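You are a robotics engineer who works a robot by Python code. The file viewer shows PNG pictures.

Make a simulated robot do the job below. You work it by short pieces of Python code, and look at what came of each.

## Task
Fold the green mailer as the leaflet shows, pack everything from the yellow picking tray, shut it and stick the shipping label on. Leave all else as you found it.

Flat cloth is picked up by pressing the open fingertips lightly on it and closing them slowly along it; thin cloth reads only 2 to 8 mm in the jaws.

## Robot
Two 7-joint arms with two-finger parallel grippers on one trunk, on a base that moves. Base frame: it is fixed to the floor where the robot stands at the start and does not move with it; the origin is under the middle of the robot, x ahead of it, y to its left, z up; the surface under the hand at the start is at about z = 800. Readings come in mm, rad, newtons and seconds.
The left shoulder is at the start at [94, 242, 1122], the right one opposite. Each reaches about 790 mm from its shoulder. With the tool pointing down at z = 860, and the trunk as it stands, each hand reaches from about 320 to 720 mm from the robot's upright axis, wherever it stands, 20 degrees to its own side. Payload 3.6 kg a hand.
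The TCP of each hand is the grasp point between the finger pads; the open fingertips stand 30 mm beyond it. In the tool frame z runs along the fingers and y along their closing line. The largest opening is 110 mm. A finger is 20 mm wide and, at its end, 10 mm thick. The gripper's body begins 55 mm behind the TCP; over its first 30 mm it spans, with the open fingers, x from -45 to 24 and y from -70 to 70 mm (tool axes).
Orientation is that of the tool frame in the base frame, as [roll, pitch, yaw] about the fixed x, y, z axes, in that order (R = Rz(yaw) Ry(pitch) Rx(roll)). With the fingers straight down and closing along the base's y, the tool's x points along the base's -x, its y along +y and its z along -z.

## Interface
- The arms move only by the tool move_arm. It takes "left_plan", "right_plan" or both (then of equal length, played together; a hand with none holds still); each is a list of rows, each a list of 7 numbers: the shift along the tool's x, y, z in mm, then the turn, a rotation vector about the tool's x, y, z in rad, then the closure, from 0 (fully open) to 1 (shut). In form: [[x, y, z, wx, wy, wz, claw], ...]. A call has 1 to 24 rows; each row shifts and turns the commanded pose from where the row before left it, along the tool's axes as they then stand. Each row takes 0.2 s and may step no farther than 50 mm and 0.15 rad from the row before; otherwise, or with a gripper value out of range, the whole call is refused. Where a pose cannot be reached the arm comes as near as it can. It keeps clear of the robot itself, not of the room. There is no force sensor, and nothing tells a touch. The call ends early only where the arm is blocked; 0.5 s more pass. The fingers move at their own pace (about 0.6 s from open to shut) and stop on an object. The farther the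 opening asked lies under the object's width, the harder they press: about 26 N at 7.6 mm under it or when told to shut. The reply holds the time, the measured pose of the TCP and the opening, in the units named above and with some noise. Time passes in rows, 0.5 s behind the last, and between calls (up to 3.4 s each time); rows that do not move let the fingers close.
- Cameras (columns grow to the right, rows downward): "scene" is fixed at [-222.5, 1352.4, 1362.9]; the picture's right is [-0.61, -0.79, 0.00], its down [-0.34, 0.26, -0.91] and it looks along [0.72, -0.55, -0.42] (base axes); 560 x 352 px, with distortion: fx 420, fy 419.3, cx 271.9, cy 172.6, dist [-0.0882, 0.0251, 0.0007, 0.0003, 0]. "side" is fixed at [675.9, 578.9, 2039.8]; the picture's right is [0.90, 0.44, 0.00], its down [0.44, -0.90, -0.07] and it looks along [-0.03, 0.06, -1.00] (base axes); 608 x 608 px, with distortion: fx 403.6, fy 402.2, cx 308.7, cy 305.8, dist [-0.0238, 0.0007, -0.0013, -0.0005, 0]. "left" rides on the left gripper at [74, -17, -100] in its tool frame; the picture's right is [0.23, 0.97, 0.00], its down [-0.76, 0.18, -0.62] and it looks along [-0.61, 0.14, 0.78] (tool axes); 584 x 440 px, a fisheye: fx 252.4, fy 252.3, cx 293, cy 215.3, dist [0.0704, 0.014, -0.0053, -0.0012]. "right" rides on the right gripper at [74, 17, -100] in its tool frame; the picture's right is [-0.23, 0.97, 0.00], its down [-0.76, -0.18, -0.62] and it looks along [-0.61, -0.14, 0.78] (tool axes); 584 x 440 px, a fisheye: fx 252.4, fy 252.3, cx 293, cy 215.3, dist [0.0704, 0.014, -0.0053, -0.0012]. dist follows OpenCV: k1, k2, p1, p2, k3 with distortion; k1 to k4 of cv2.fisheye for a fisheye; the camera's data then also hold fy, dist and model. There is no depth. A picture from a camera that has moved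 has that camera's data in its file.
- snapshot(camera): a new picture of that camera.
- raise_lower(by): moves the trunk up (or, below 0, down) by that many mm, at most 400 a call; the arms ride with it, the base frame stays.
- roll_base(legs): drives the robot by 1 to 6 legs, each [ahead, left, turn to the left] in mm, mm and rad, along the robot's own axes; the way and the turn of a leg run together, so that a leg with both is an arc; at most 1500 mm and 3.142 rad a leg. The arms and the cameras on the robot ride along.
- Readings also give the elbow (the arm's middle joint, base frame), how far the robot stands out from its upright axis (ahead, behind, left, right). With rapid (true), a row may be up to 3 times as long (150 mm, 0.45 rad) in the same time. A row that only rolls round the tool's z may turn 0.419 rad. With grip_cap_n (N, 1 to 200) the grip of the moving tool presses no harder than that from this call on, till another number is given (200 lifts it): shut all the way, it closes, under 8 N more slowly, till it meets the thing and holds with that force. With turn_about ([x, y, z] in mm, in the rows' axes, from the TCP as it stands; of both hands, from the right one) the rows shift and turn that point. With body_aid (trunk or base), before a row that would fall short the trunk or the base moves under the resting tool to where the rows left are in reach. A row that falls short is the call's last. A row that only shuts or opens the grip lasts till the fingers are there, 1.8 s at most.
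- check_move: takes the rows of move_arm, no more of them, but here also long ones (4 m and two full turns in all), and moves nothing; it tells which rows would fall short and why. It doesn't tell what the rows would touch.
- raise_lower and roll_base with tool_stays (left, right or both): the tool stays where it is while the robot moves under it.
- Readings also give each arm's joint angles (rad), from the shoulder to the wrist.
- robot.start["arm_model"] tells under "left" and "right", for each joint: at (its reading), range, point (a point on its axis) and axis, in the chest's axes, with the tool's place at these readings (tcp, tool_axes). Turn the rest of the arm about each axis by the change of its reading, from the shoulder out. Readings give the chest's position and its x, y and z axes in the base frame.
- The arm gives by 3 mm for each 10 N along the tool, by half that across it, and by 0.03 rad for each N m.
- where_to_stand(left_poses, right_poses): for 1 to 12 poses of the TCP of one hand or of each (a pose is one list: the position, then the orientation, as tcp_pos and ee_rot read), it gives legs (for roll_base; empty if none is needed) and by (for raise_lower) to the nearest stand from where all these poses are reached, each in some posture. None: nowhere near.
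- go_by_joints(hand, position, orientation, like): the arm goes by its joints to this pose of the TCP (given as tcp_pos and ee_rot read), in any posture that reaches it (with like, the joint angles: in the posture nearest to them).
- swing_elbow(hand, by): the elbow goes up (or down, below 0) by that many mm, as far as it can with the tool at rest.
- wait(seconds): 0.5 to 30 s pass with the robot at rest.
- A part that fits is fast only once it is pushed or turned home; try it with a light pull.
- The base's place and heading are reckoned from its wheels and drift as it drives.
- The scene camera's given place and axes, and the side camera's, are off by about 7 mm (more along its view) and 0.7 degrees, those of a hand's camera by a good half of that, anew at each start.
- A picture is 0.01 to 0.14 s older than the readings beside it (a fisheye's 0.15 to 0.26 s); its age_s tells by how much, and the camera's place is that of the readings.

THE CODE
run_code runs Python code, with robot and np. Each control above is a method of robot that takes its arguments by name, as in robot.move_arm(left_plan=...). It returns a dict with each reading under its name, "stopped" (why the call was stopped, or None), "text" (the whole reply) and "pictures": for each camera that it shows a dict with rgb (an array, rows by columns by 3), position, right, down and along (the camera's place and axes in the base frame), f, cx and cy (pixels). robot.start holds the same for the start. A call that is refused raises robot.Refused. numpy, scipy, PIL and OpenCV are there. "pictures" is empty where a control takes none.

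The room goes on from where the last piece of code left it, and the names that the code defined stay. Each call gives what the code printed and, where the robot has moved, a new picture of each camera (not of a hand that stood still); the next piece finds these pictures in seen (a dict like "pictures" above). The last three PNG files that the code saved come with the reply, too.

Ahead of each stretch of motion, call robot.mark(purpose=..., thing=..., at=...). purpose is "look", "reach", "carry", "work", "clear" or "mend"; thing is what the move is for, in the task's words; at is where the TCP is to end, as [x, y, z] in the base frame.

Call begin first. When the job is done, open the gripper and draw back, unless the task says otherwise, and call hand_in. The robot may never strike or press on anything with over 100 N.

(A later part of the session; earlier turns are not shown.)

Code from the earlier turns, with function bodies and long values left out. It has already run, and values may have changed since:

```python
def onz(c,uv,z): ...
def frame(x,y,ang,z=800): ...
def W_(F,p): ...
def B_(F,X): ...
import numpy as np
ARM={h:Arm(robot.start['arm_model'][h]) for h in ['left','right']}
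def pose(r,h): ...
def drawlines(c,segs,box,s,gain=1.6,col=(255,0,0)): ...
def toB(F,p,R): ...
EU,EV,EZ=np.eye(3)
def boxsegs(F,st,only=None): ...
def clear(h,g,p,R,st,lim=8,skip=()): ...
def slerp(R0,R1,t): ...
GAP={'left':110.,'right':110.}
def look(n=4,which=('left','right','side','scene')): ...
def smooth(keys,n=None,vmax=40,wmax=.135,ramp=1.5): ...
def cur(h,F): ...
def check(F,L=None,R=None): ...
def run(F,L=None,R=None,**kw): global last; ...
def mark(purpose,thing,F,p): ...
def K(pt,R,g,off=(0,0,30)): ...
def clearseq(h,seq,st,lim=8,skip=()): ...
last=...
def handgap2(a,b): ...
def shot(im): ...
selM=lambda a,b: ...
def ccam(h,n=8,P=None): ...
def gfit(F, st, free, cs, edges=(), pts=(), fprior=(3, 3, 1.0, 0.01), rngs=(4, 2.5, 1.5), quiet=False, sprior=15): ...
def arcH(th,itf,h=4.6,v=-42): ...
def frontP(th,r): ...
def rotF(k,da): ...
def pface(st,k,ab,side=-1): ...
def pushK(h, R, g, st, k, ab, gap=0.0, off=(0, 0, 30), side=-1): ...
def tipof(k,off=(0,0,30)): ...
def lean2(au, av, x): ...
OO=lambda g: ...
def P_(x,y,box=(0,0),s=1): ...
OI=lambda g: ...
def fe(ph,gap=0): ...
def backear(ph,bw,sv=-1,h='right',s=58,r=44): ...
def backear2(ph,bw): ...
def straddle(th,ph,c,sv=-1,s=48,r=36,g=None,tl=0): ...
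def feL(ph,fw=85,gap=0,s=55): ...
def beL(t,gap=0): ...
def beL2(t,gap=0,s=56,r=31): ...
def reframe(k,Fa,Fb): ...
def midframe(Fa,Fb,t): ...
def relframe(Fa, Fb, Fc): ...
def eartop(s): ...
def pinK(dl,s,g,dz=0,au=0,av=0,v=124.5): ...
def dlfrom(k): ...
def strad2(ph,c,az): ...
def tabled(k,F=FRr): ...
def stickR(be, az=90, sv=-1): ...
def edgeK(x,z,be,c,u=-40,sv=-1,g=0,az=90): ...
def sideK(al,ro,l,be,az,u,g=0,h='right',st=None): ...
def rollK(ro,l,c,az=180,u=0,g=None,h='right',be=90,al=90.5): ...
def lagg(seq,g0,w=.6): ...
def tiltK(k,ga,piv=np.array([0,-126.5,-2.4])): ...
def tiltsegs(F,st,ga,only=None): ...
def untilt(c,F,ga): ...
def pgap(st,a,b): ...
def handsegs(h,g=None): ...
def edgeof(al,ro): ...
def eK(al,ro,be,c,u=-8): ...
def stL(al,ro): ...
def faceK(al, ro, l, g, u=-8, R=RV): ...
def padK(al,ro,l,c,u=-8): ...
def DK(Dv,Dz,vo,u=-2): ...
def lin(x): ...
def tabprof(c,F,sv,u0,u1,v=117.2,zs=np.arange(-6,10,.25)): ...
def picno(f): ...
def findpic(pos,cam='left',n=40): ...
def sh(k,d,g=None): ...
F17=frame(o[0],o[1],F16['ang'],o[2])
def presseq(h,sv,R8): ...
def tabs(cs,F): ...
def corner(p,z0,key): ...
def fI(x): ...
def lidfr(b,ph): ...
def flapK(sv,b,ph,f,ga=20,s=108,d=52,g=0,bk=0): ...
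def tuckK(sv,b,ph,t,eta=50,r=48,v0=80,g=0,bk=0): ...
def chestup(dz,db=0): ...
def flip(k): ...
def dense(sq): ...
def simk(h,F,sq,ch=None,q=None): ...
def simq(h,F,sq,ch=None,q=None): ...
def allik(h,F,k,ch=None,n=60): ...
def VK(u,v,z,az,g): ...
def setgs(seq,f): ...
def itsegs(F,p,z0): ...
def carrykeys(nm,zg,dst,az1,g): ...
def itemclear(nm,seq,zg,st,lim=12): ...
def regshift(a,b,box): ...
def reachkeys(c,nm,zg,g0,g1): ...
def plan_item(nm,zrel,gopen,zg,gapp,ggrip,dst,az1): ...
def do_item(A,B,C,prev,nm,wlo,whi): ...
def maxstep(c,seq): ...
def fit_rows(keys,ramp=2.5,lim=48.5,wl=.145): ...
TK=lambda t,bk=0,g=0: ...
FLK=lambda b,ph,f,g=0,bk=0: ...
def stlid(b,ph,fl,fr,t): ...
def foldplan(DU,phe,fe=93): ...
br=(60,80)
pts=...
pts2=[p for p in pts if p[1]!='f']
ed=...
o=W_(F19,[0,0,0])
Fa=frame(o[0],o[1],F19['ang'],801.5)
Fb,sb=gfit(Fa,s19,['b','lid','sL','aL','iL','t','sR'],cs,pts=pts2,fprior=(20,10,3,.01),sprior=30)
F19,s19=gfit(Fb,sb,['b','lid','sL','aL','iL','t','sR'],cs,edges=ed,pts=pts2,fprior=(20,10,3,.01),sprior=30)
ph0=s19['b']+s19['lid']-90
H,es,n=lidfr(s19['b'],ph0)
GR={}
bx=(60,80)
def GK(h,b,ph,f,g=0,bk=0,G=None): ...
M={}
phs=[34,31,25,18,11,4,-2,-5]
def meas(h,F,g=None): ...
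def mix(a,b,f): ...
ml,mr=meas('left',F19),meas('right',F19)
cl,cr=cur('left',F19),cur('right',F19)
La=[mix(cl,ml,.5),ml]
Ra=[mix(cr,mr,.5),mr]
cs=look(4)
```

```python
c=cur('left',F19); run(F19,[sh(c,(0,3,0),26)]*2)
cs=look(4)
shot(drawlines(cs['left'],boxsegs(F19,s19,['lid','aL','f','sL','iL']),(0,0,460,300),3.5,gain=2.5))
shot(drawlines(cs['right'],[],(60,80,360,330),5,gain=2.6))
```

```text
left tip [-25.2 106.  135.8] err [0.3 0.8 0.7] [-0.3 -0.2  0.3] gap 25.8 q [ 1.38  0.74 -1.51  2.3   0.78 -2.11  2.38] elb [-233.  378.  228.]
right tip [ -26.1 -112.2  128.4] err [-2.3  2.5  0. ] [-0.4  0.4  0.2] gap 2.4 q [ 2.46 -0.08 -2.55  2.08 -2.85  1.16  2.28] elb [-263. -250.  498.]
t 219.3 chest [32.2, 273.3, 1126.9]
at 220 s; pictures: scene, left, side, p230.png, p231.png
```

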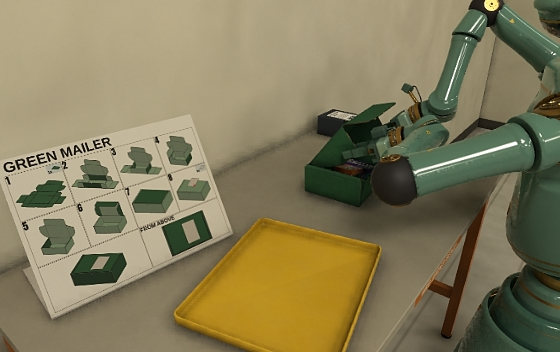

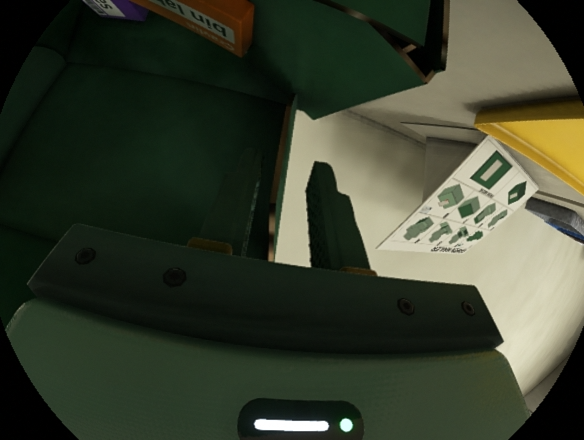

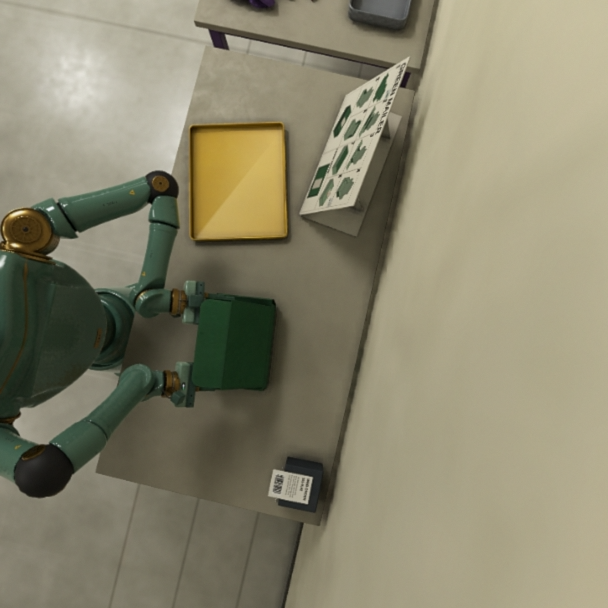

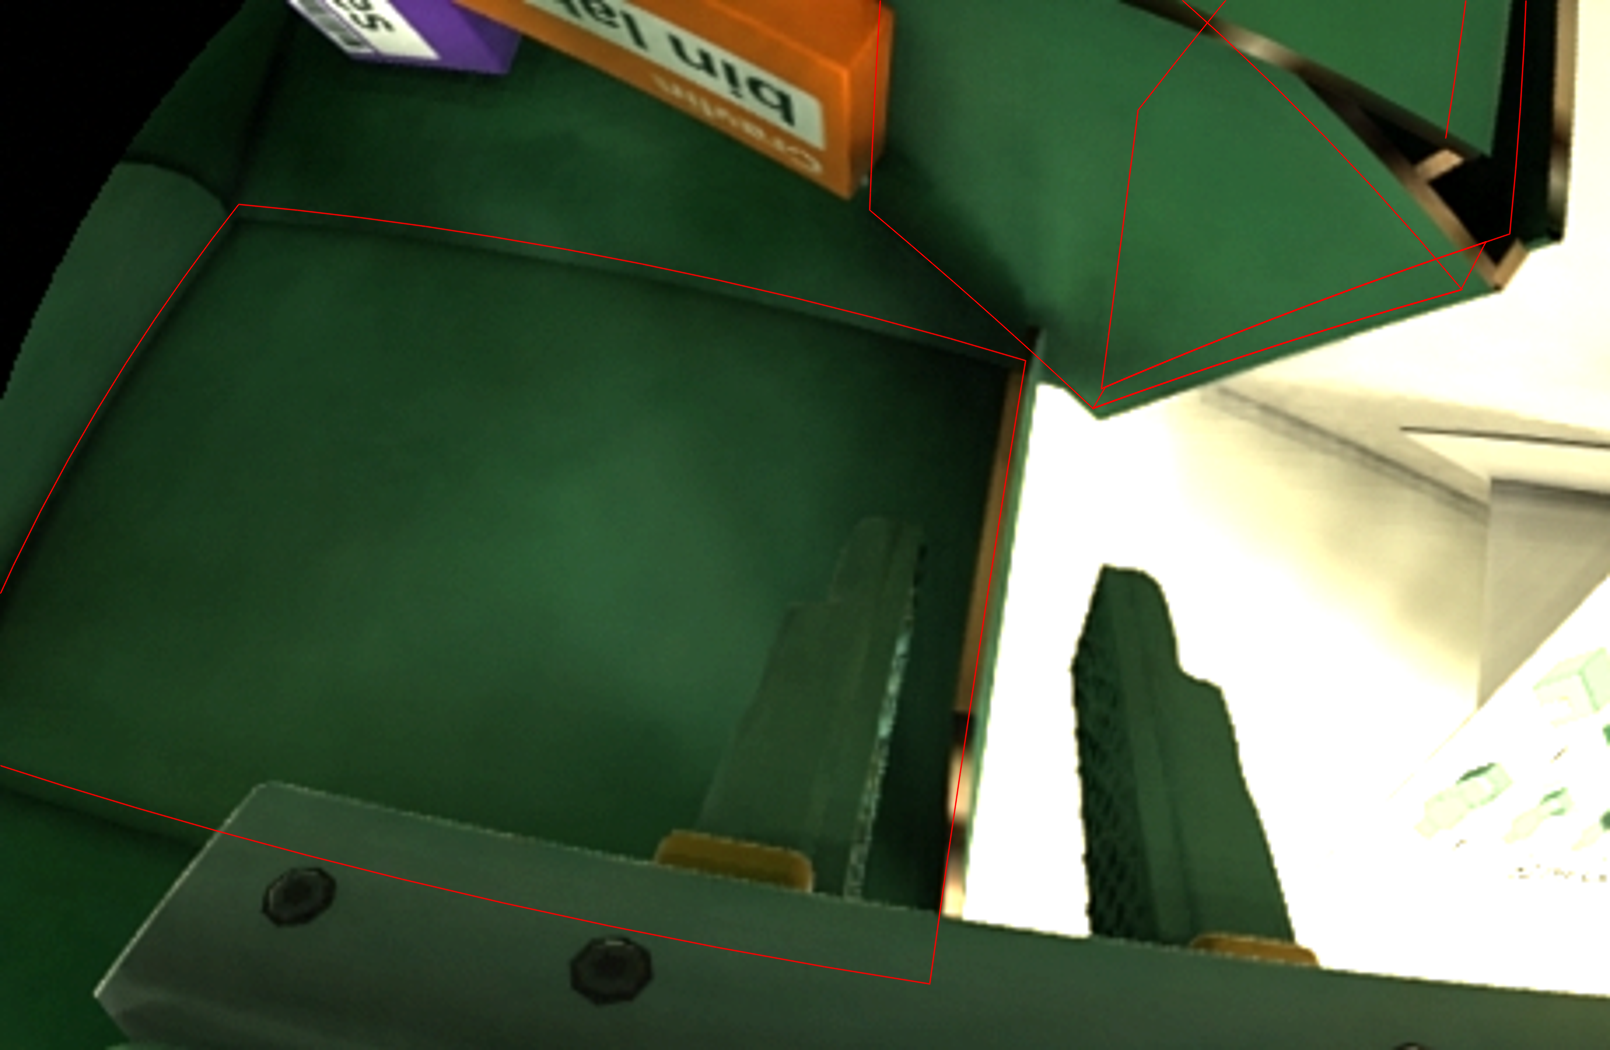

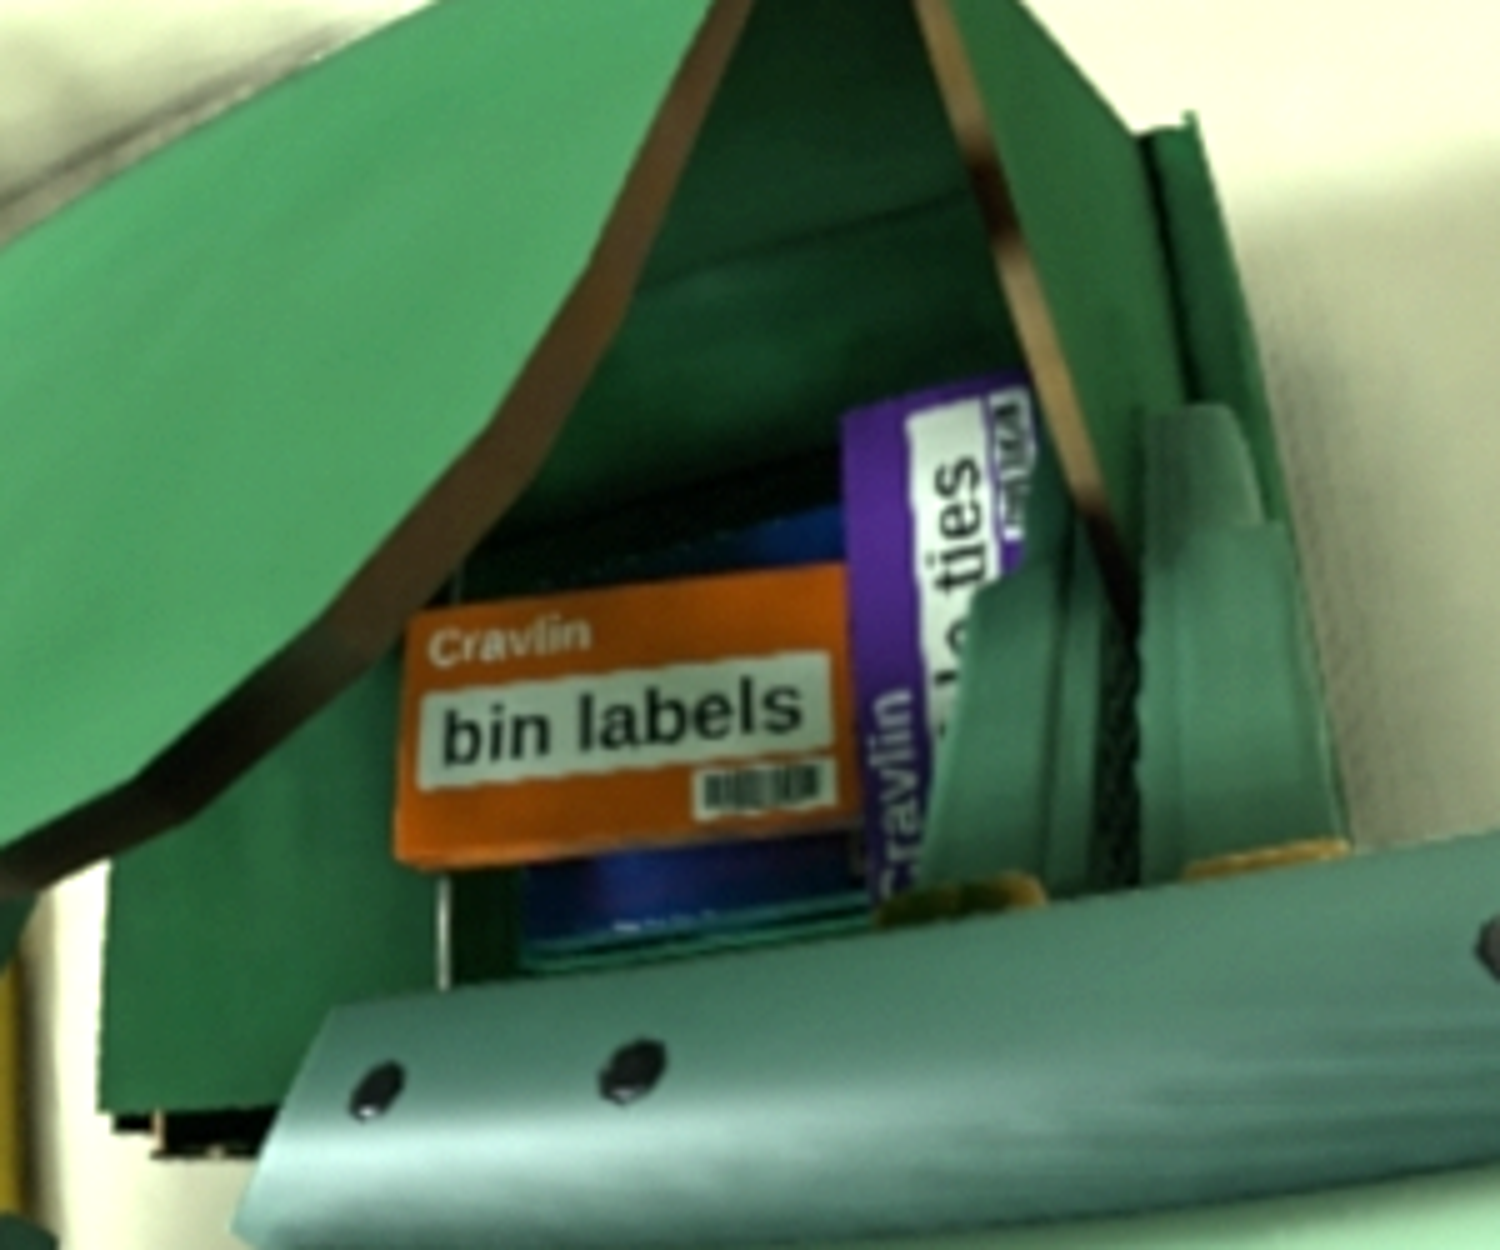

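```python
b5=(0,0)
pts=[('left','iL',(0,-78.2),P_(1497,288,b5,3.5)),('left','iL',(0,78.2),P_(1100,418,b5,3.5)),('left','sL',(81.5,-82),P_(1556,238,b5,3.5)),('left','aL',(0,-78),P_(1522,246,b5,3.5)),('left','f',(80.2,122),P_(1488,154,b5,3.5)),
('left','lid',(0,-114),P_(237,217,b5,3.5)),('left','fL',(71.3,128),P_(962,712,b5,3.5)),
('right','iL',(0,-78.2),P_(98,1110,br,5)),('right','sR',(81.5,82),P_(1190,113,br,5)),('right','f',(80.2,122),P_(152,1155,br,5)),('right','iL',(81.5,-28),P_(443,878,br,5))]
ed=[('left','lid',(0,-105),(0,105),0),('right','lid',(0,-75),(0,-5),0),('right','lid',(159.5,-110),(159.5,-20),1),('right','lid',(5,-114),(150,-114),1)]
F20,s20=gfit(F19,{**s19,'fL':101},['b','lid','sL','aL','iL','f','fL'],cs,edges=ed,pts=pts[:-1],fprior=(6,6,3,1),sprior=20)
shot(drawlines(cs['left'],boxsegs(F20,s20,['lid','aL','f','sL','iL','fL','eFL']),(0,0,460,300),3.5,gain=2.5))
shot(drawlines(cs['right'],boxsegs(F20,s20,['lid','aL','f','sL','iL','fL','aR','t']),(60,80,360,330),5,gain=2.6))
print(tipof(cur('left',F20)),tipof(meas('right',F20)),[pface(s20,'iL',(l,0))[0].round(1) for l in (0,30,50,78)])
```

```text
{'b': 90.4, 'lid': 33.8, 'sL': 82.6, 'aL': 31.2, 'iL': 101.1, 'f': 85.6, 'fL': 103.3} dF [-5.86  2.18  0.29  1.62] n [10, 13, 21] med 0.15 ptres [-0.4  0.4 -0.3 -1.9 -0.6  0.2  1.6  0.2 -1.2 -1.  -0.1 -2.8  0.1 -0.8 -1.5  1.4 -0.   1.5 -1.1  1.4]
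[-19.2 103.1 133.4] [ -20.8 -114.3  126.8] [array([  0. , 132.9,  86.1]), array([  0. , 108.3,  68.9]), array([ 0. , 91.9, 57.4]), array([ 0. , 68.9, 41.4])]
at 220 s; pictures: p232.png, p233.png
```

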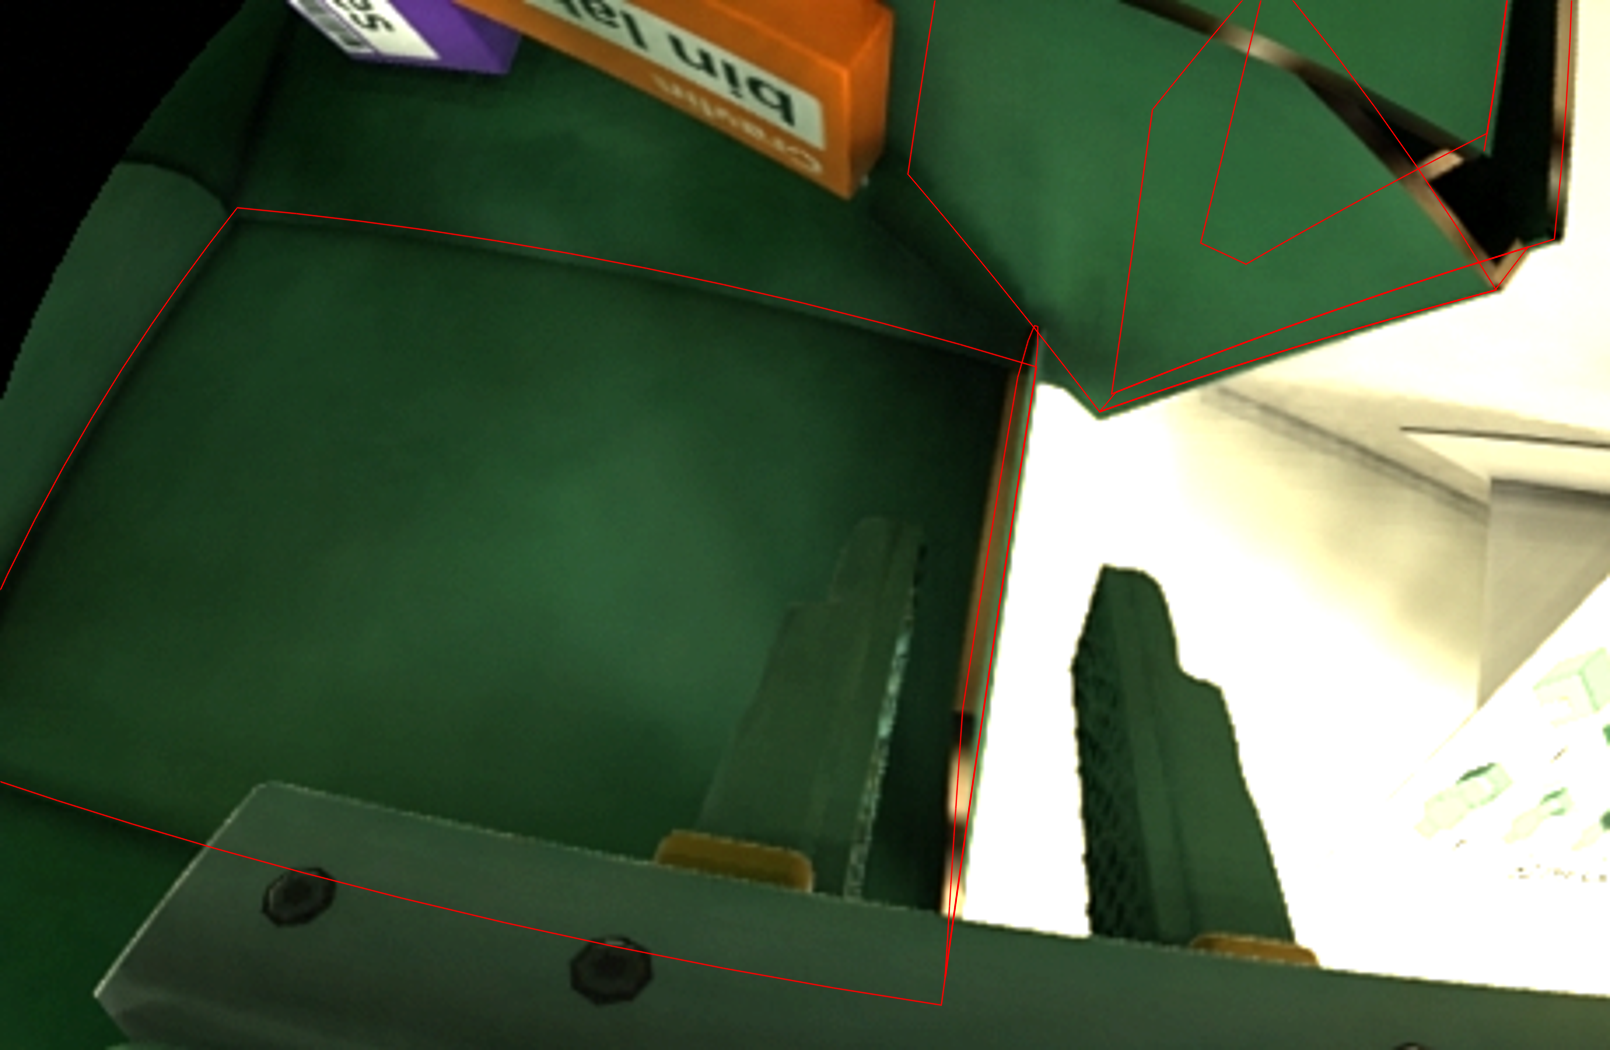

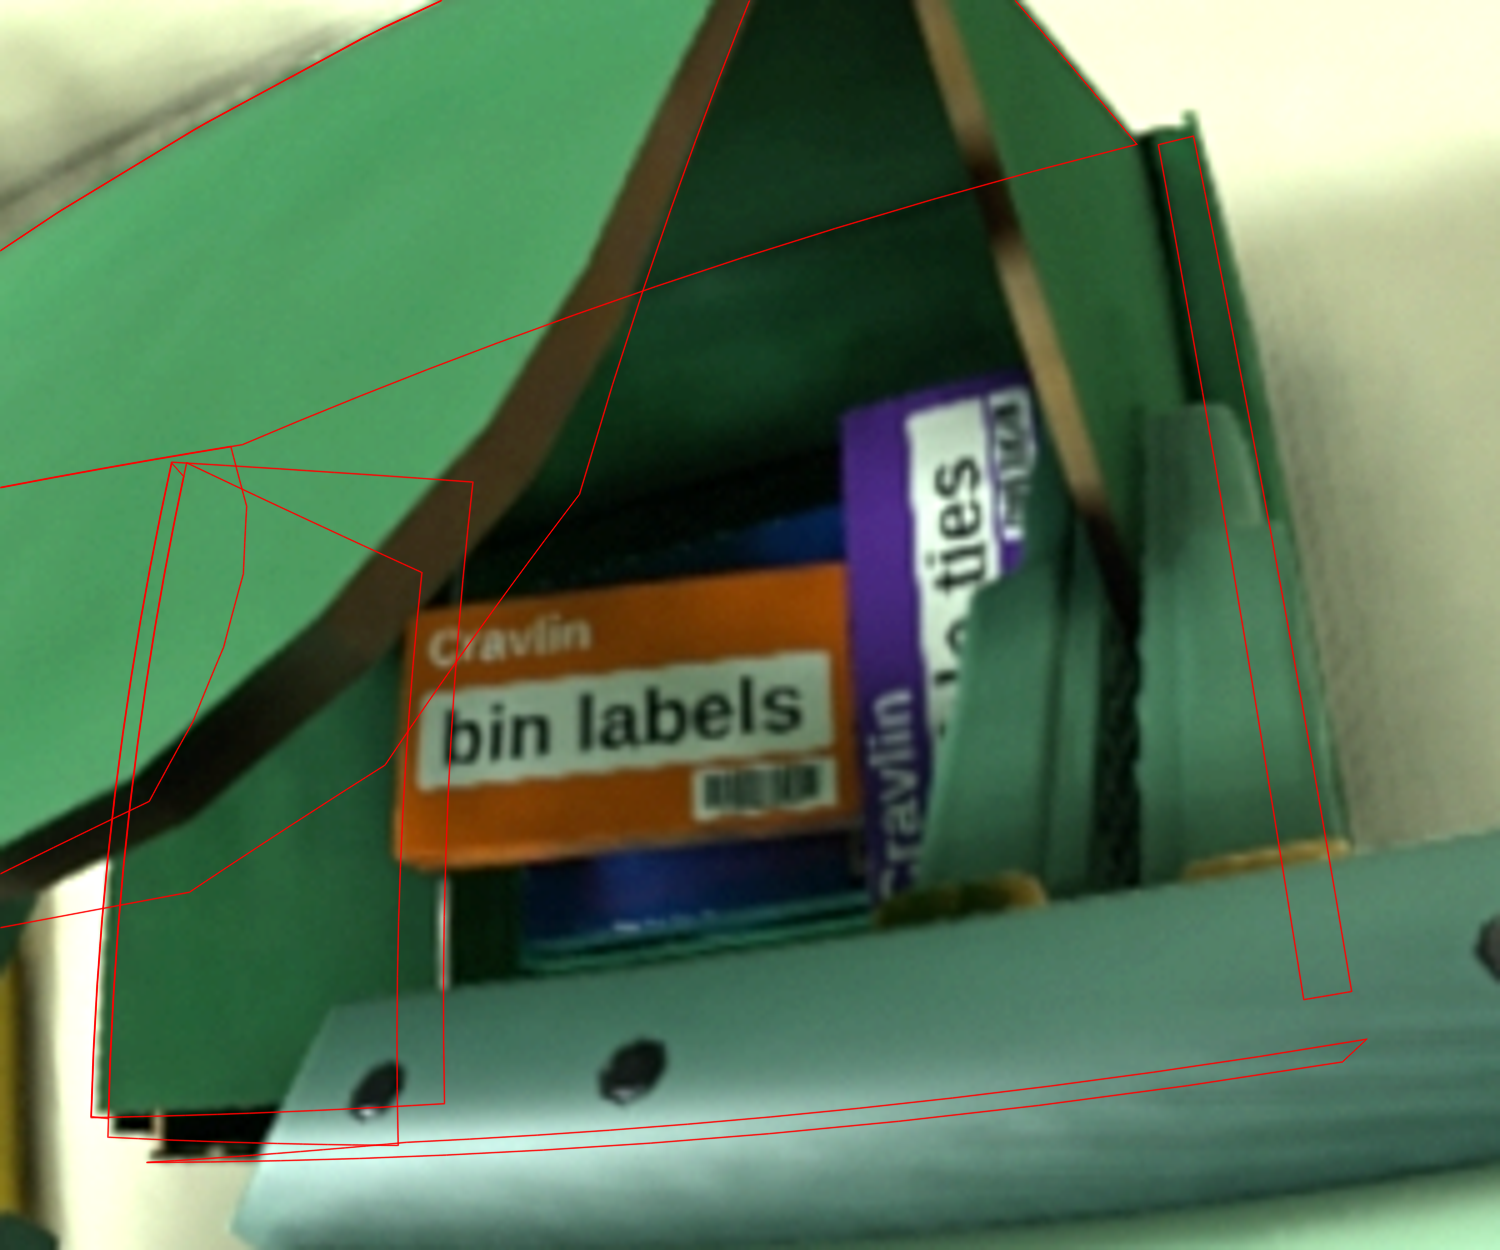

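```python
s20={**s20,'iL':91.5,'eFL':90,'eBL':90}
def RT(ta,av=0): return lean2(-ta,av,-EU)
def SQ(ta,u,vi,vo,z): return K([u,(vi+vo)/2,z],RT(ta),vo-vi)
c=cur('left',F20)
ka=[c,(c[0]-c[1][:,2]*42,c[1],26),SQ(57,-76,95,141,128),SQ(46,-74,97,144,100),SQ(39,-62,97,144,80)]
kb=[ka[-1],SQ(36,-54,95,137,66),SQ(35,-45,96.5,130.5,52),SQ(35,-36,101,128.5,38),SQ(35,-33,104,128.5,33)]
Lm1=fit_rows(ka,ramp=1.5); Lm2=smooth(kb,n=6,ramp=1.)
Lm1=setgs(Lm1,lambda i,g: 26 if i<2 else 47)
for l in Lm1+Lm2: print(tipof(l),round(l[2],1),end=' | ')
print(); check(F20,Lm1+Lm2); clearseq('left',Lm1,s20,10)
s21={**s20,'sL':90,'aL':80,'iL':85,'fL':86}
print('--'); clearseq('left',Lm2,s21,10,skip=('iL','aL','sL','eFL')); k=SQ(35,-33,117.5,126.5,33); print(clear('left',9,k[0],k[1],s21,12,('iL','aL','sL','eFL')),clear('left',40,k[0],k[1],s21,12))
print(min(min(handgap2(l,meas('right',F20)).values()) for l in Lm1+Lm2))
```

```text
[-35.9 101.4 142.5] 26.0 | [-64.9 103.6 146.9] 26.0 | [-76.  118.  128.1] 47.0 | [-75.4 120.2 108.8] 47.0 | [-67.8 120.5  87.6] 47.0 | [-62.  120.5  80. ] 47.0 | [-59.3 118.7  75.3] 45.3 | [-53.9 116.   65.8] 41.9 | [-47.8 113.9  56.5] 36.5 | [-41.8 113.7  47.1] 31.7 | [-35.8 114.8  37.7] 27.3 | [-33.  116.2  33. ] 24.5 | 
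left 12 rows, max step 29.1 0.135
every row is in reach
left 0 ['fL:tip-:9']
left 4 ['f:tip-:9', 'sL:tip+:7', 'aL:tip+:7', 'iL:tip-:10']
left 5 ['f:tip-:9', 'sL:tip+:7', 'aL:tip+:7', 'iL:tip-:4']
--
left 0 ['f:tip-:9']
left 1 ['f:fing-:7']
left 2 ['f:fing-:7']
left 3 ['f:fing-:7', 'fL:motor:2']
left 4 ['f:fing-:6', 'fL:motor:2']
left 5 ['f:fing-:6', 'fL:motor:3']
['f:fing-:6', 'fL:motor:3'] ['f:fing-:6', 'fL:motor:3', 'iL:tip-:1']
65
at 220 s; pictures: scene, side
```

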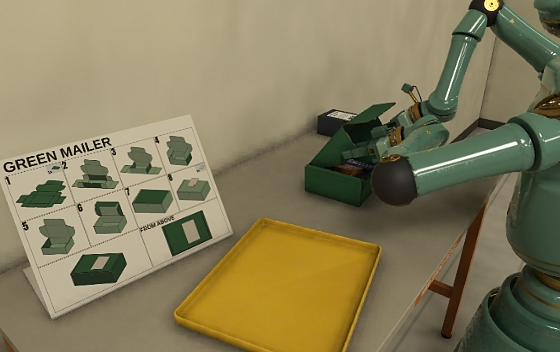

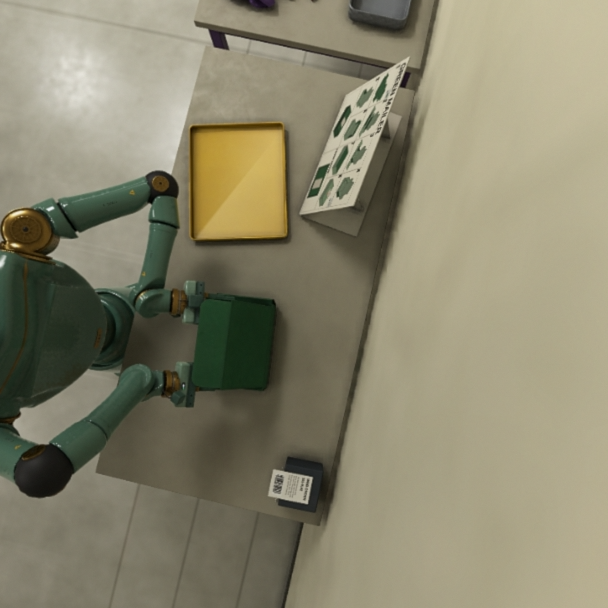

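```python
ka=[c,(c[0]-c[1][:,2]*44,c[1],26),SQ(57,-76,95,141,128),SQ(47,-74,97,144,100),SQ(41,-62,97,144,81)]
Lm1=fit_rows(ka,ramp=1.5); Lm1=setgs(Lm1,lambda i,g: 26 if i<2 else 47)
bad=[clear('left',k[2],k[0],k[1],s20,3) for k in Lm1]; print(bad)
if not any(bad):
    mark('mend','left inner wall of the green mailer',F20,Lm1[-1][0]); run(F20,Lm1)
cs=look(4)
shot(drawlines(cs['left'],boxsegs(F20,s20,['aL','f','sL','iL','fL']),(100,0,520,300),4,gain=2.2))
```

```text
[[], [], [], [], [], []]
left tip [-62.7 121.4  81.1] err [-0.8  0.9  0. ] [-0.1 -0.1  0.3] gap 46.6 q [ 1.38  0.84 -1.42  2.32  1.21 -1.96  2.15] elb [-242.  407.  234.]
right tip [ -20.7 -115.2  127.1] err [-2.2  1.6  0.3] [-0.4  0.5 -0. ] gap 2.4 q [ 2.45 -0.08 -2.55  2.08 -2.85  1.17  2.28] elb [-262. -253.  494.]
t 221.8 chest [31.4, 273.9, 1125.5]
at 222 s; pictures: scene, left, side, p234.png
```

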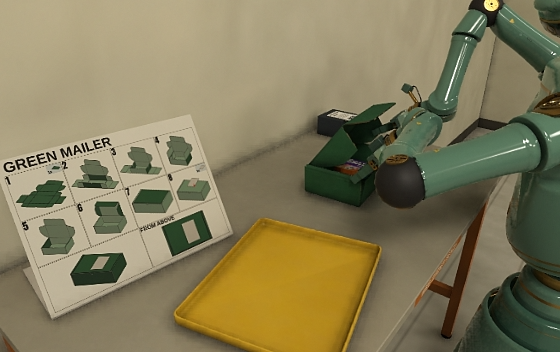

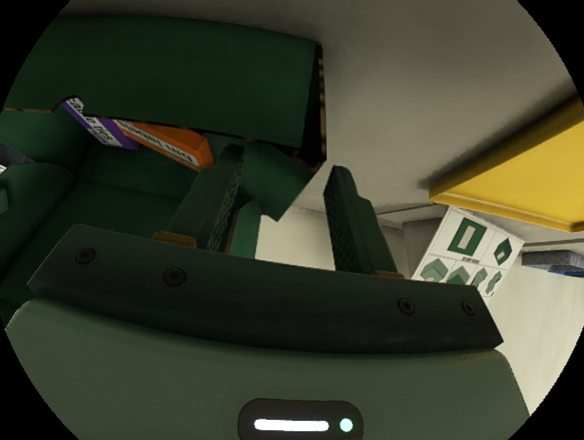

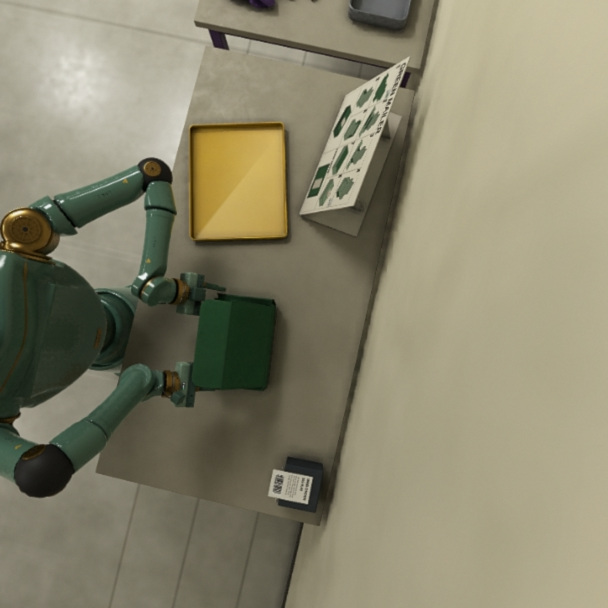

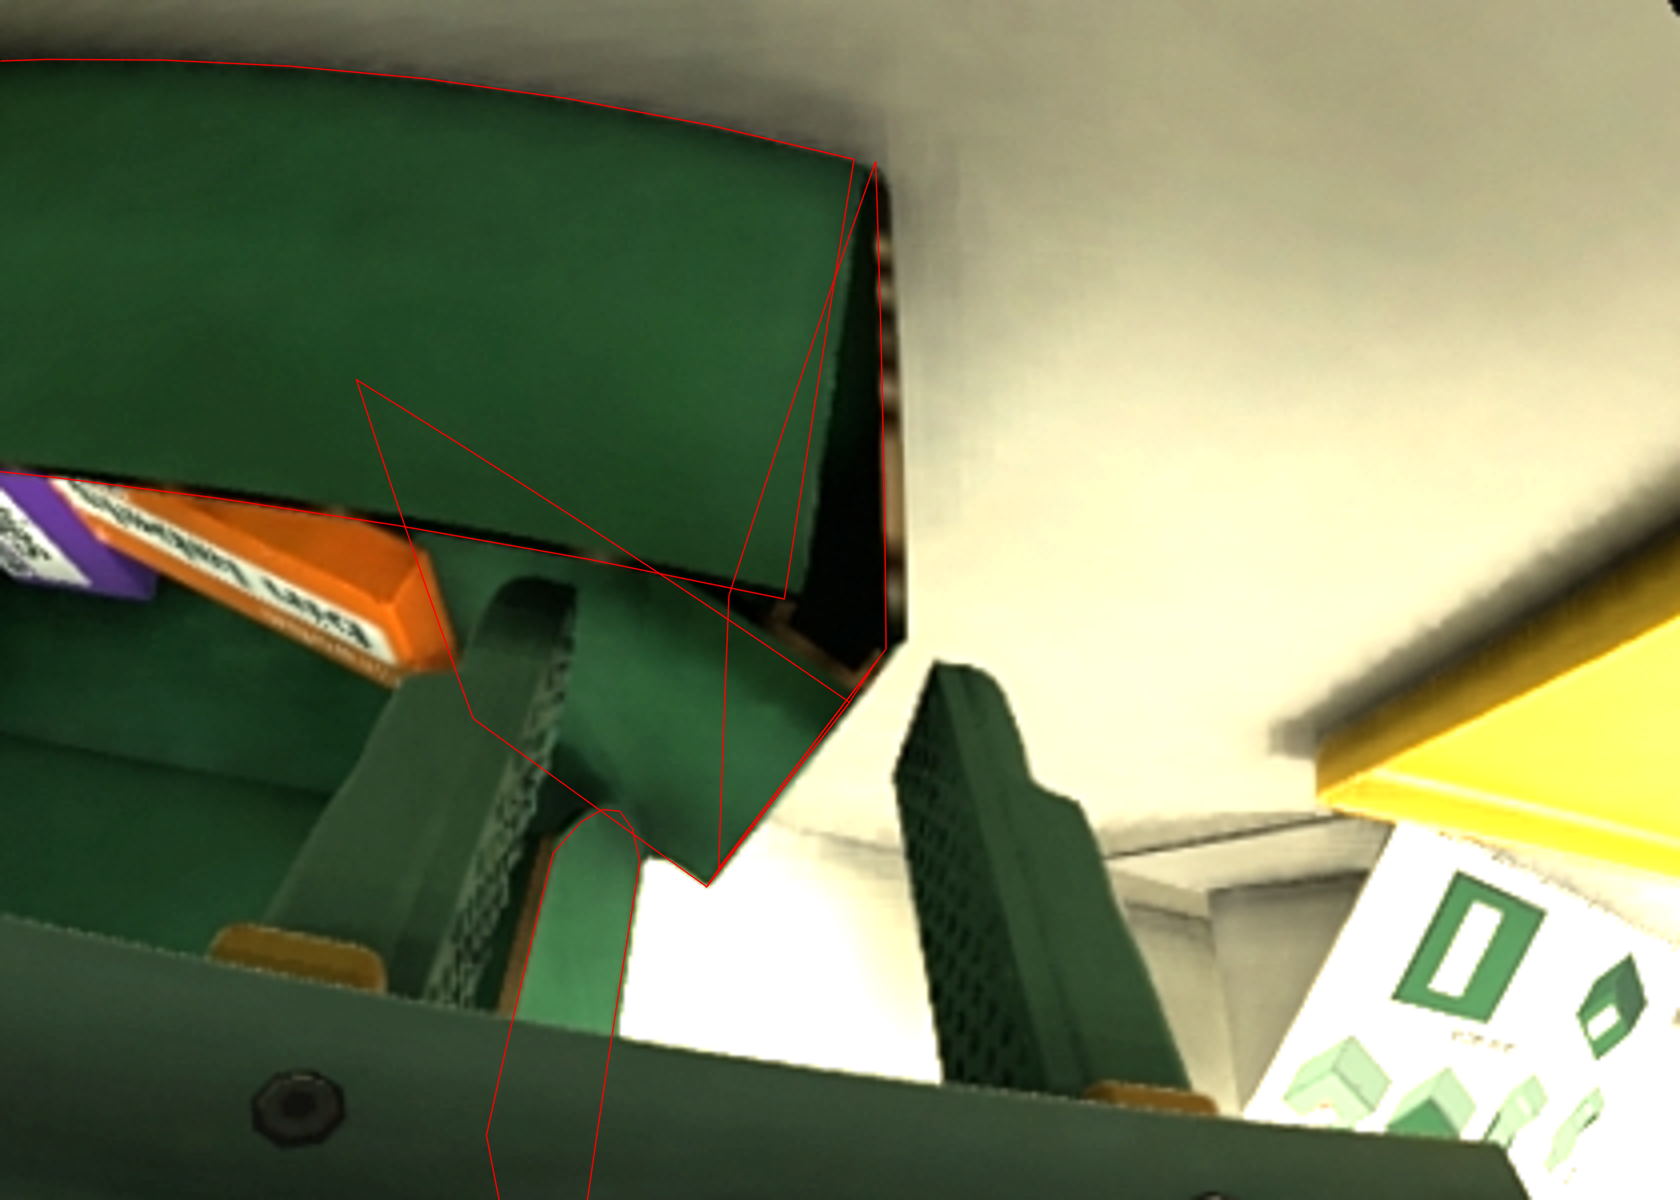

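```python
kb=[cur('left',F20),SQ(39,-53,96,138.5,66),SQ(38,-43,97.5,132,52),SQ(38,-33.5,102,130,38.5),SQ(38,-30,105,130,33)]
Lm2=smooth(kb,n=7,ramp=1.); gs=[47,47,43,38.5,34,30.5,27,27]; Lm2=[(k[0],k[1],g) for k,g in zip(Lm2+[Lm2[-1]],gs)]
for l in Lm2: print(tipof(l),l[2],(tipof(l)[1]-l[2]/2).round(1),(tipof(l)[1]+l[2]/2).round(1),clear('left',l[2],l[0],l[1],s21,5,('iL','aL','sL','eFL')))
ok=all(not clear('left',l[2],l[0],l[1],s21,2,('iL','aL','sL','eFL')) for l in Lm2)
if ok: mark('mend','left inner wall of the green mailer',F20,Lm2[-1][0]); run(F20,Lm2)
cs=look(4)
shot(np.hstack([drawlines(cs['left'],[],(150,0,400,280),3.8,gain=2.6),drawlines(cs['left'],boxsegs(F20,{**s21,'iL':80},['aL','f','sL','iL','fL']),(150,0,400,280),3.8,gain=2.6)]))
shot(drawlines(cs['right'],boxsegs(F20,{**s21,'iL':80},['aL','iL']),(60,80,360,330),5,gain=2.6))
```

```text
[-59.6 119.5  76.8] 47 96.0 143.0 []
[-54.6 117.8  68.6] 47 94.3 141.3 []
[-49.2 116.   60.7] 43 94.5 137.5 []
[-43.6 114.8  52.8] 38.5 95.6 134.0 []
[-37.9 115.2  45. ] 34 98.2 132.2 ['fL:motor:5']
[-32.5 116.3  37. ] 30.5 101.0 131.6 ['fL:motor:5']
[-30.  117.5  33. ] 27 104.0 131.0 ['f:fing-:5', 'fL:motor:5']
[-30.  117.5  33. ] 27 104.0 131.0 ['f:fing-:5', 'fL:motor:5']
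left tip [-30.6 117.3  32.7] err [-0.5  0.  -0.3] [-0.4  0.1 -0.1] gap 27.3 q [ 1.31  0.8  -1.42  2.13  1.09 -1.76  1.98] elb [-243.  394.  214.]
right tip [ -20.8 -115.5  126.7] err [-2.2  1.5  0. ] [-0.6  0.5 -0.1] gap 2.3 q [ 2.46 -0.08 -2.55  2.08 -2.84  1.17  2.28] elb [-262. -247.  495.]
t 223.6 chest [31.5, 273.8, 1125.5]
at 224 s; pictures: scene, left, side, p235.png, p236.png
```

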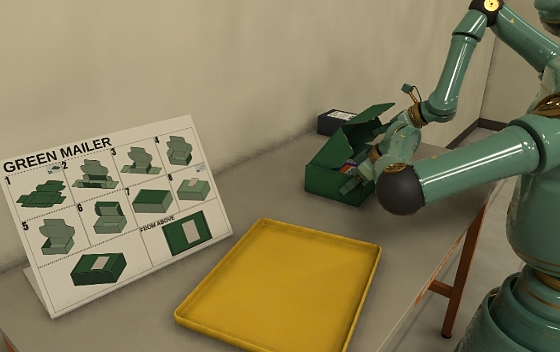

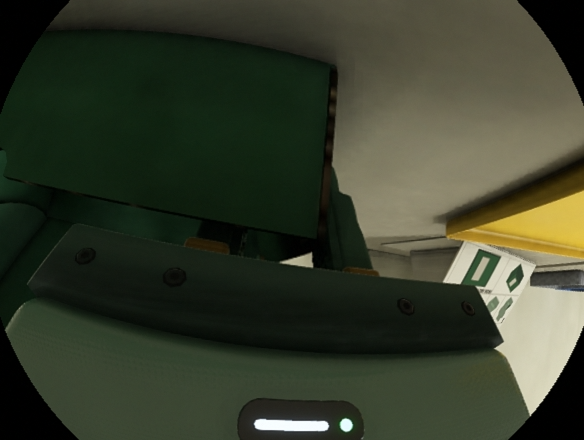

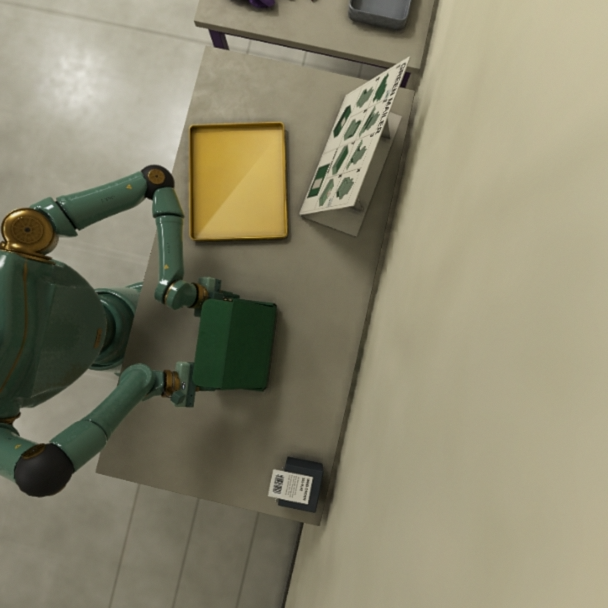

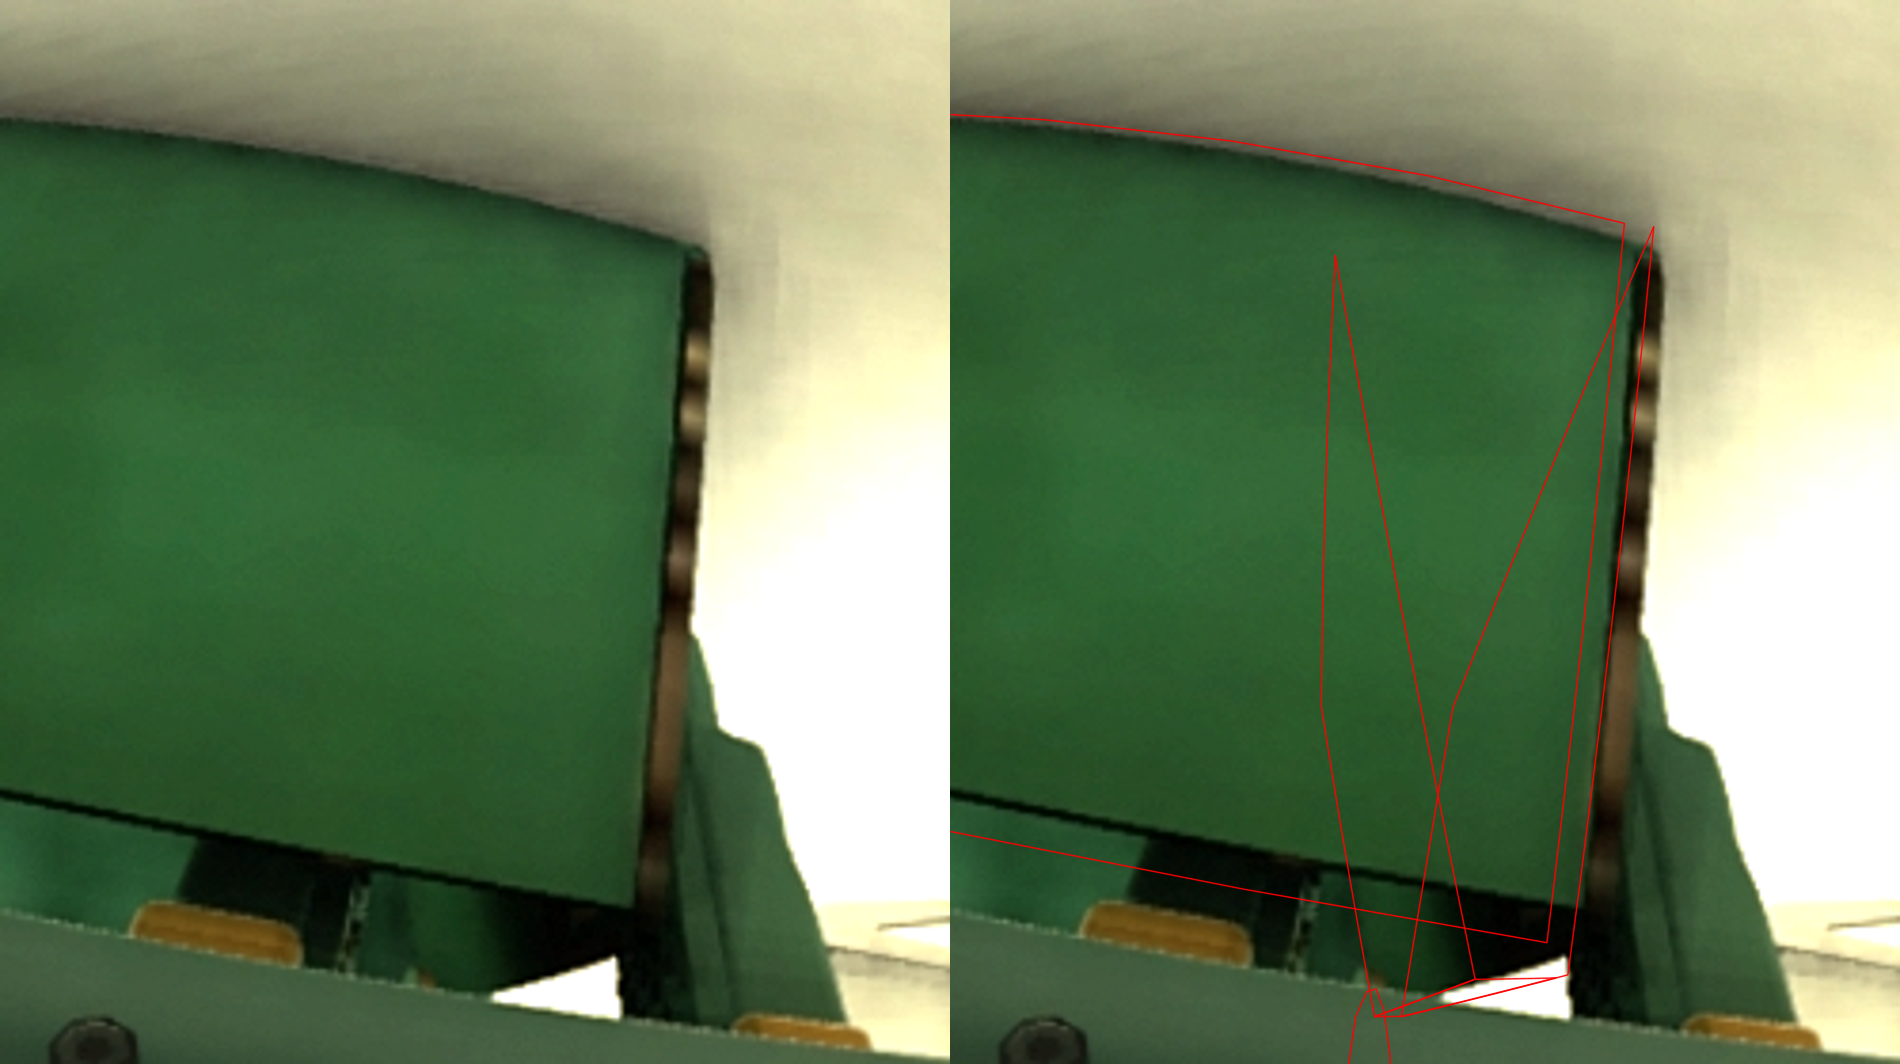

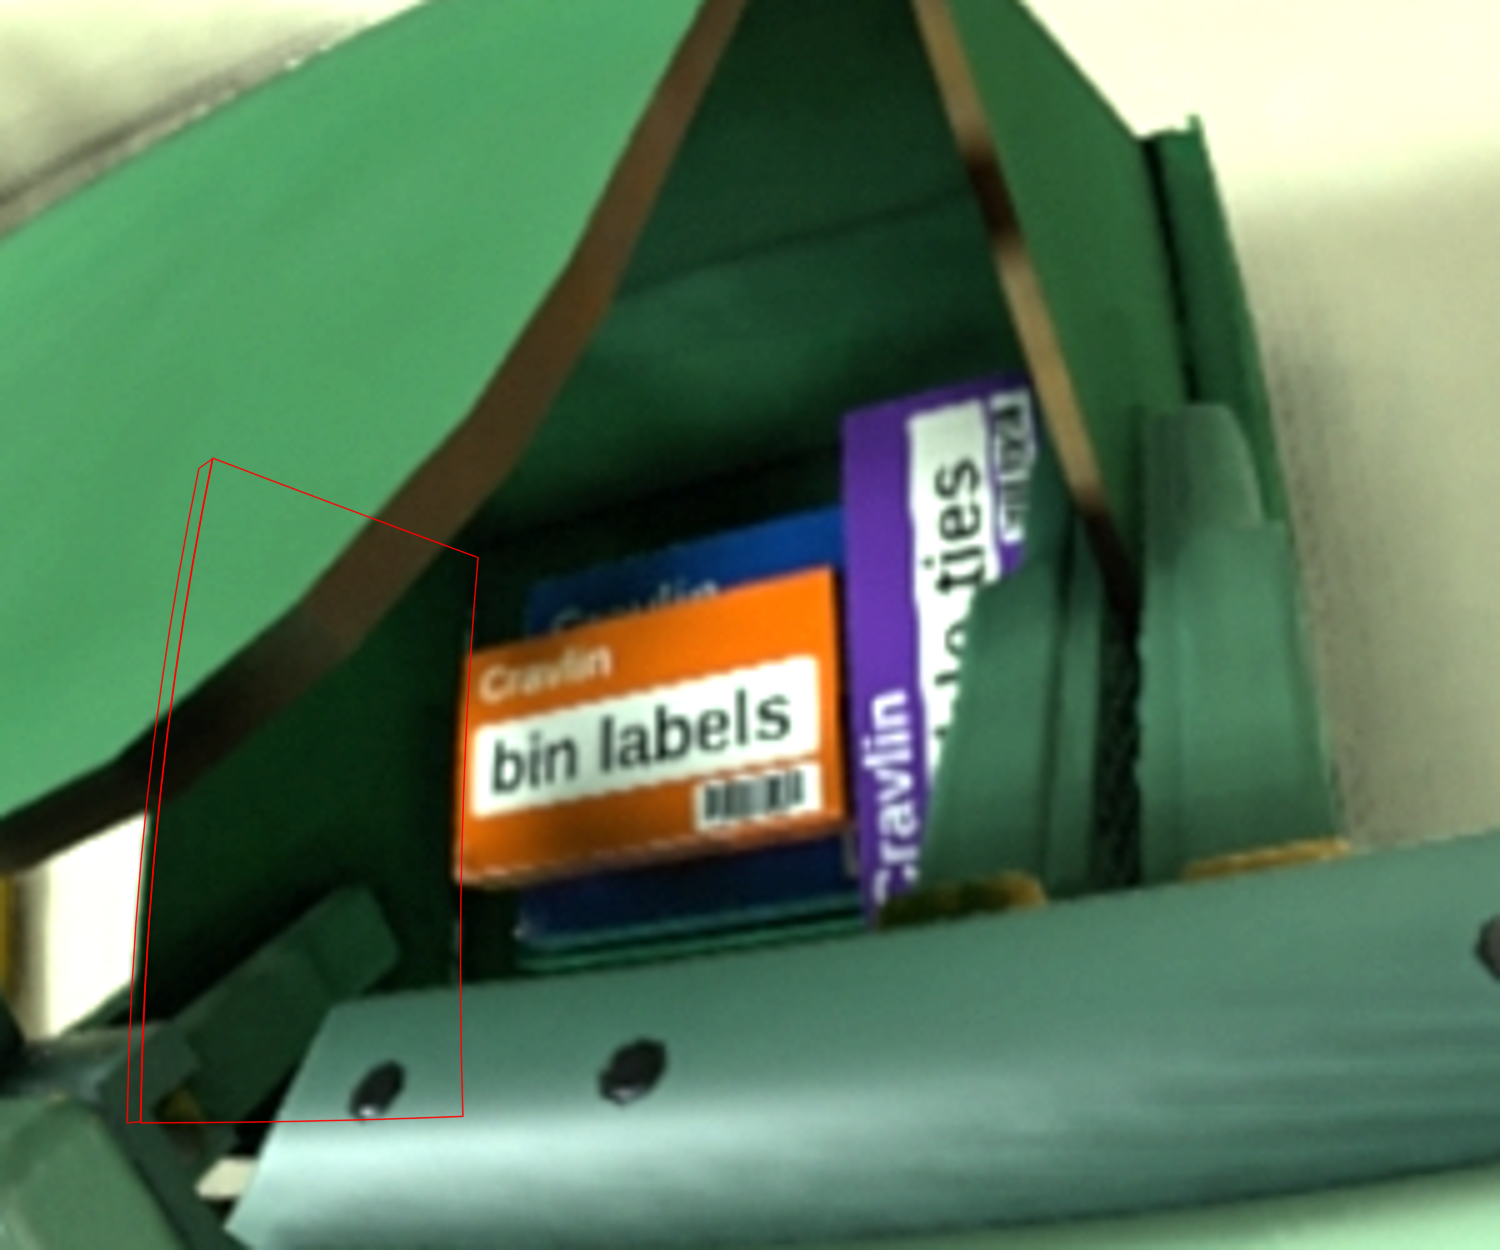

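```python
R38=RT(38)
Lq=[K([-30,122.5,33.3],R38,27),K([-30,124,34],R38,0),K([-30,124,34],R38,0),K([-30,124,34],R38,0)]
run(F20,Lq)
cs=look(5)
shot(drawlines(cs['left'],[],(150,0,400,280),3.8,gain=2.6))
shot(drawlines(cs['right'],[],(70,160,200,300),10,gain=4))
```

```text
left tip [-31.1 124.2  33.7] err [-1.1  0.2 -0.3] [ 0.1  0.1 -0.1] gap 8.8 q [ 1.31  0.82 -1.42  2.14  1.09 -1.76  1.96] elb [-243.  401.  219.]
right tip [ -20.5 -115.2  126.9] err [-2.   1.6  0.1] [-0.3  0.4  0.1] gap 2.5 q [ 2.45 -0.08 -2.55  2.08 -2.85  1.17  2.28] elb [-259. -250.  495.]
t 224.5 chest [31.6, 273.8, 1125.5]
at 225 s; pictures: scene, left, side, p237.png, p238.png
```

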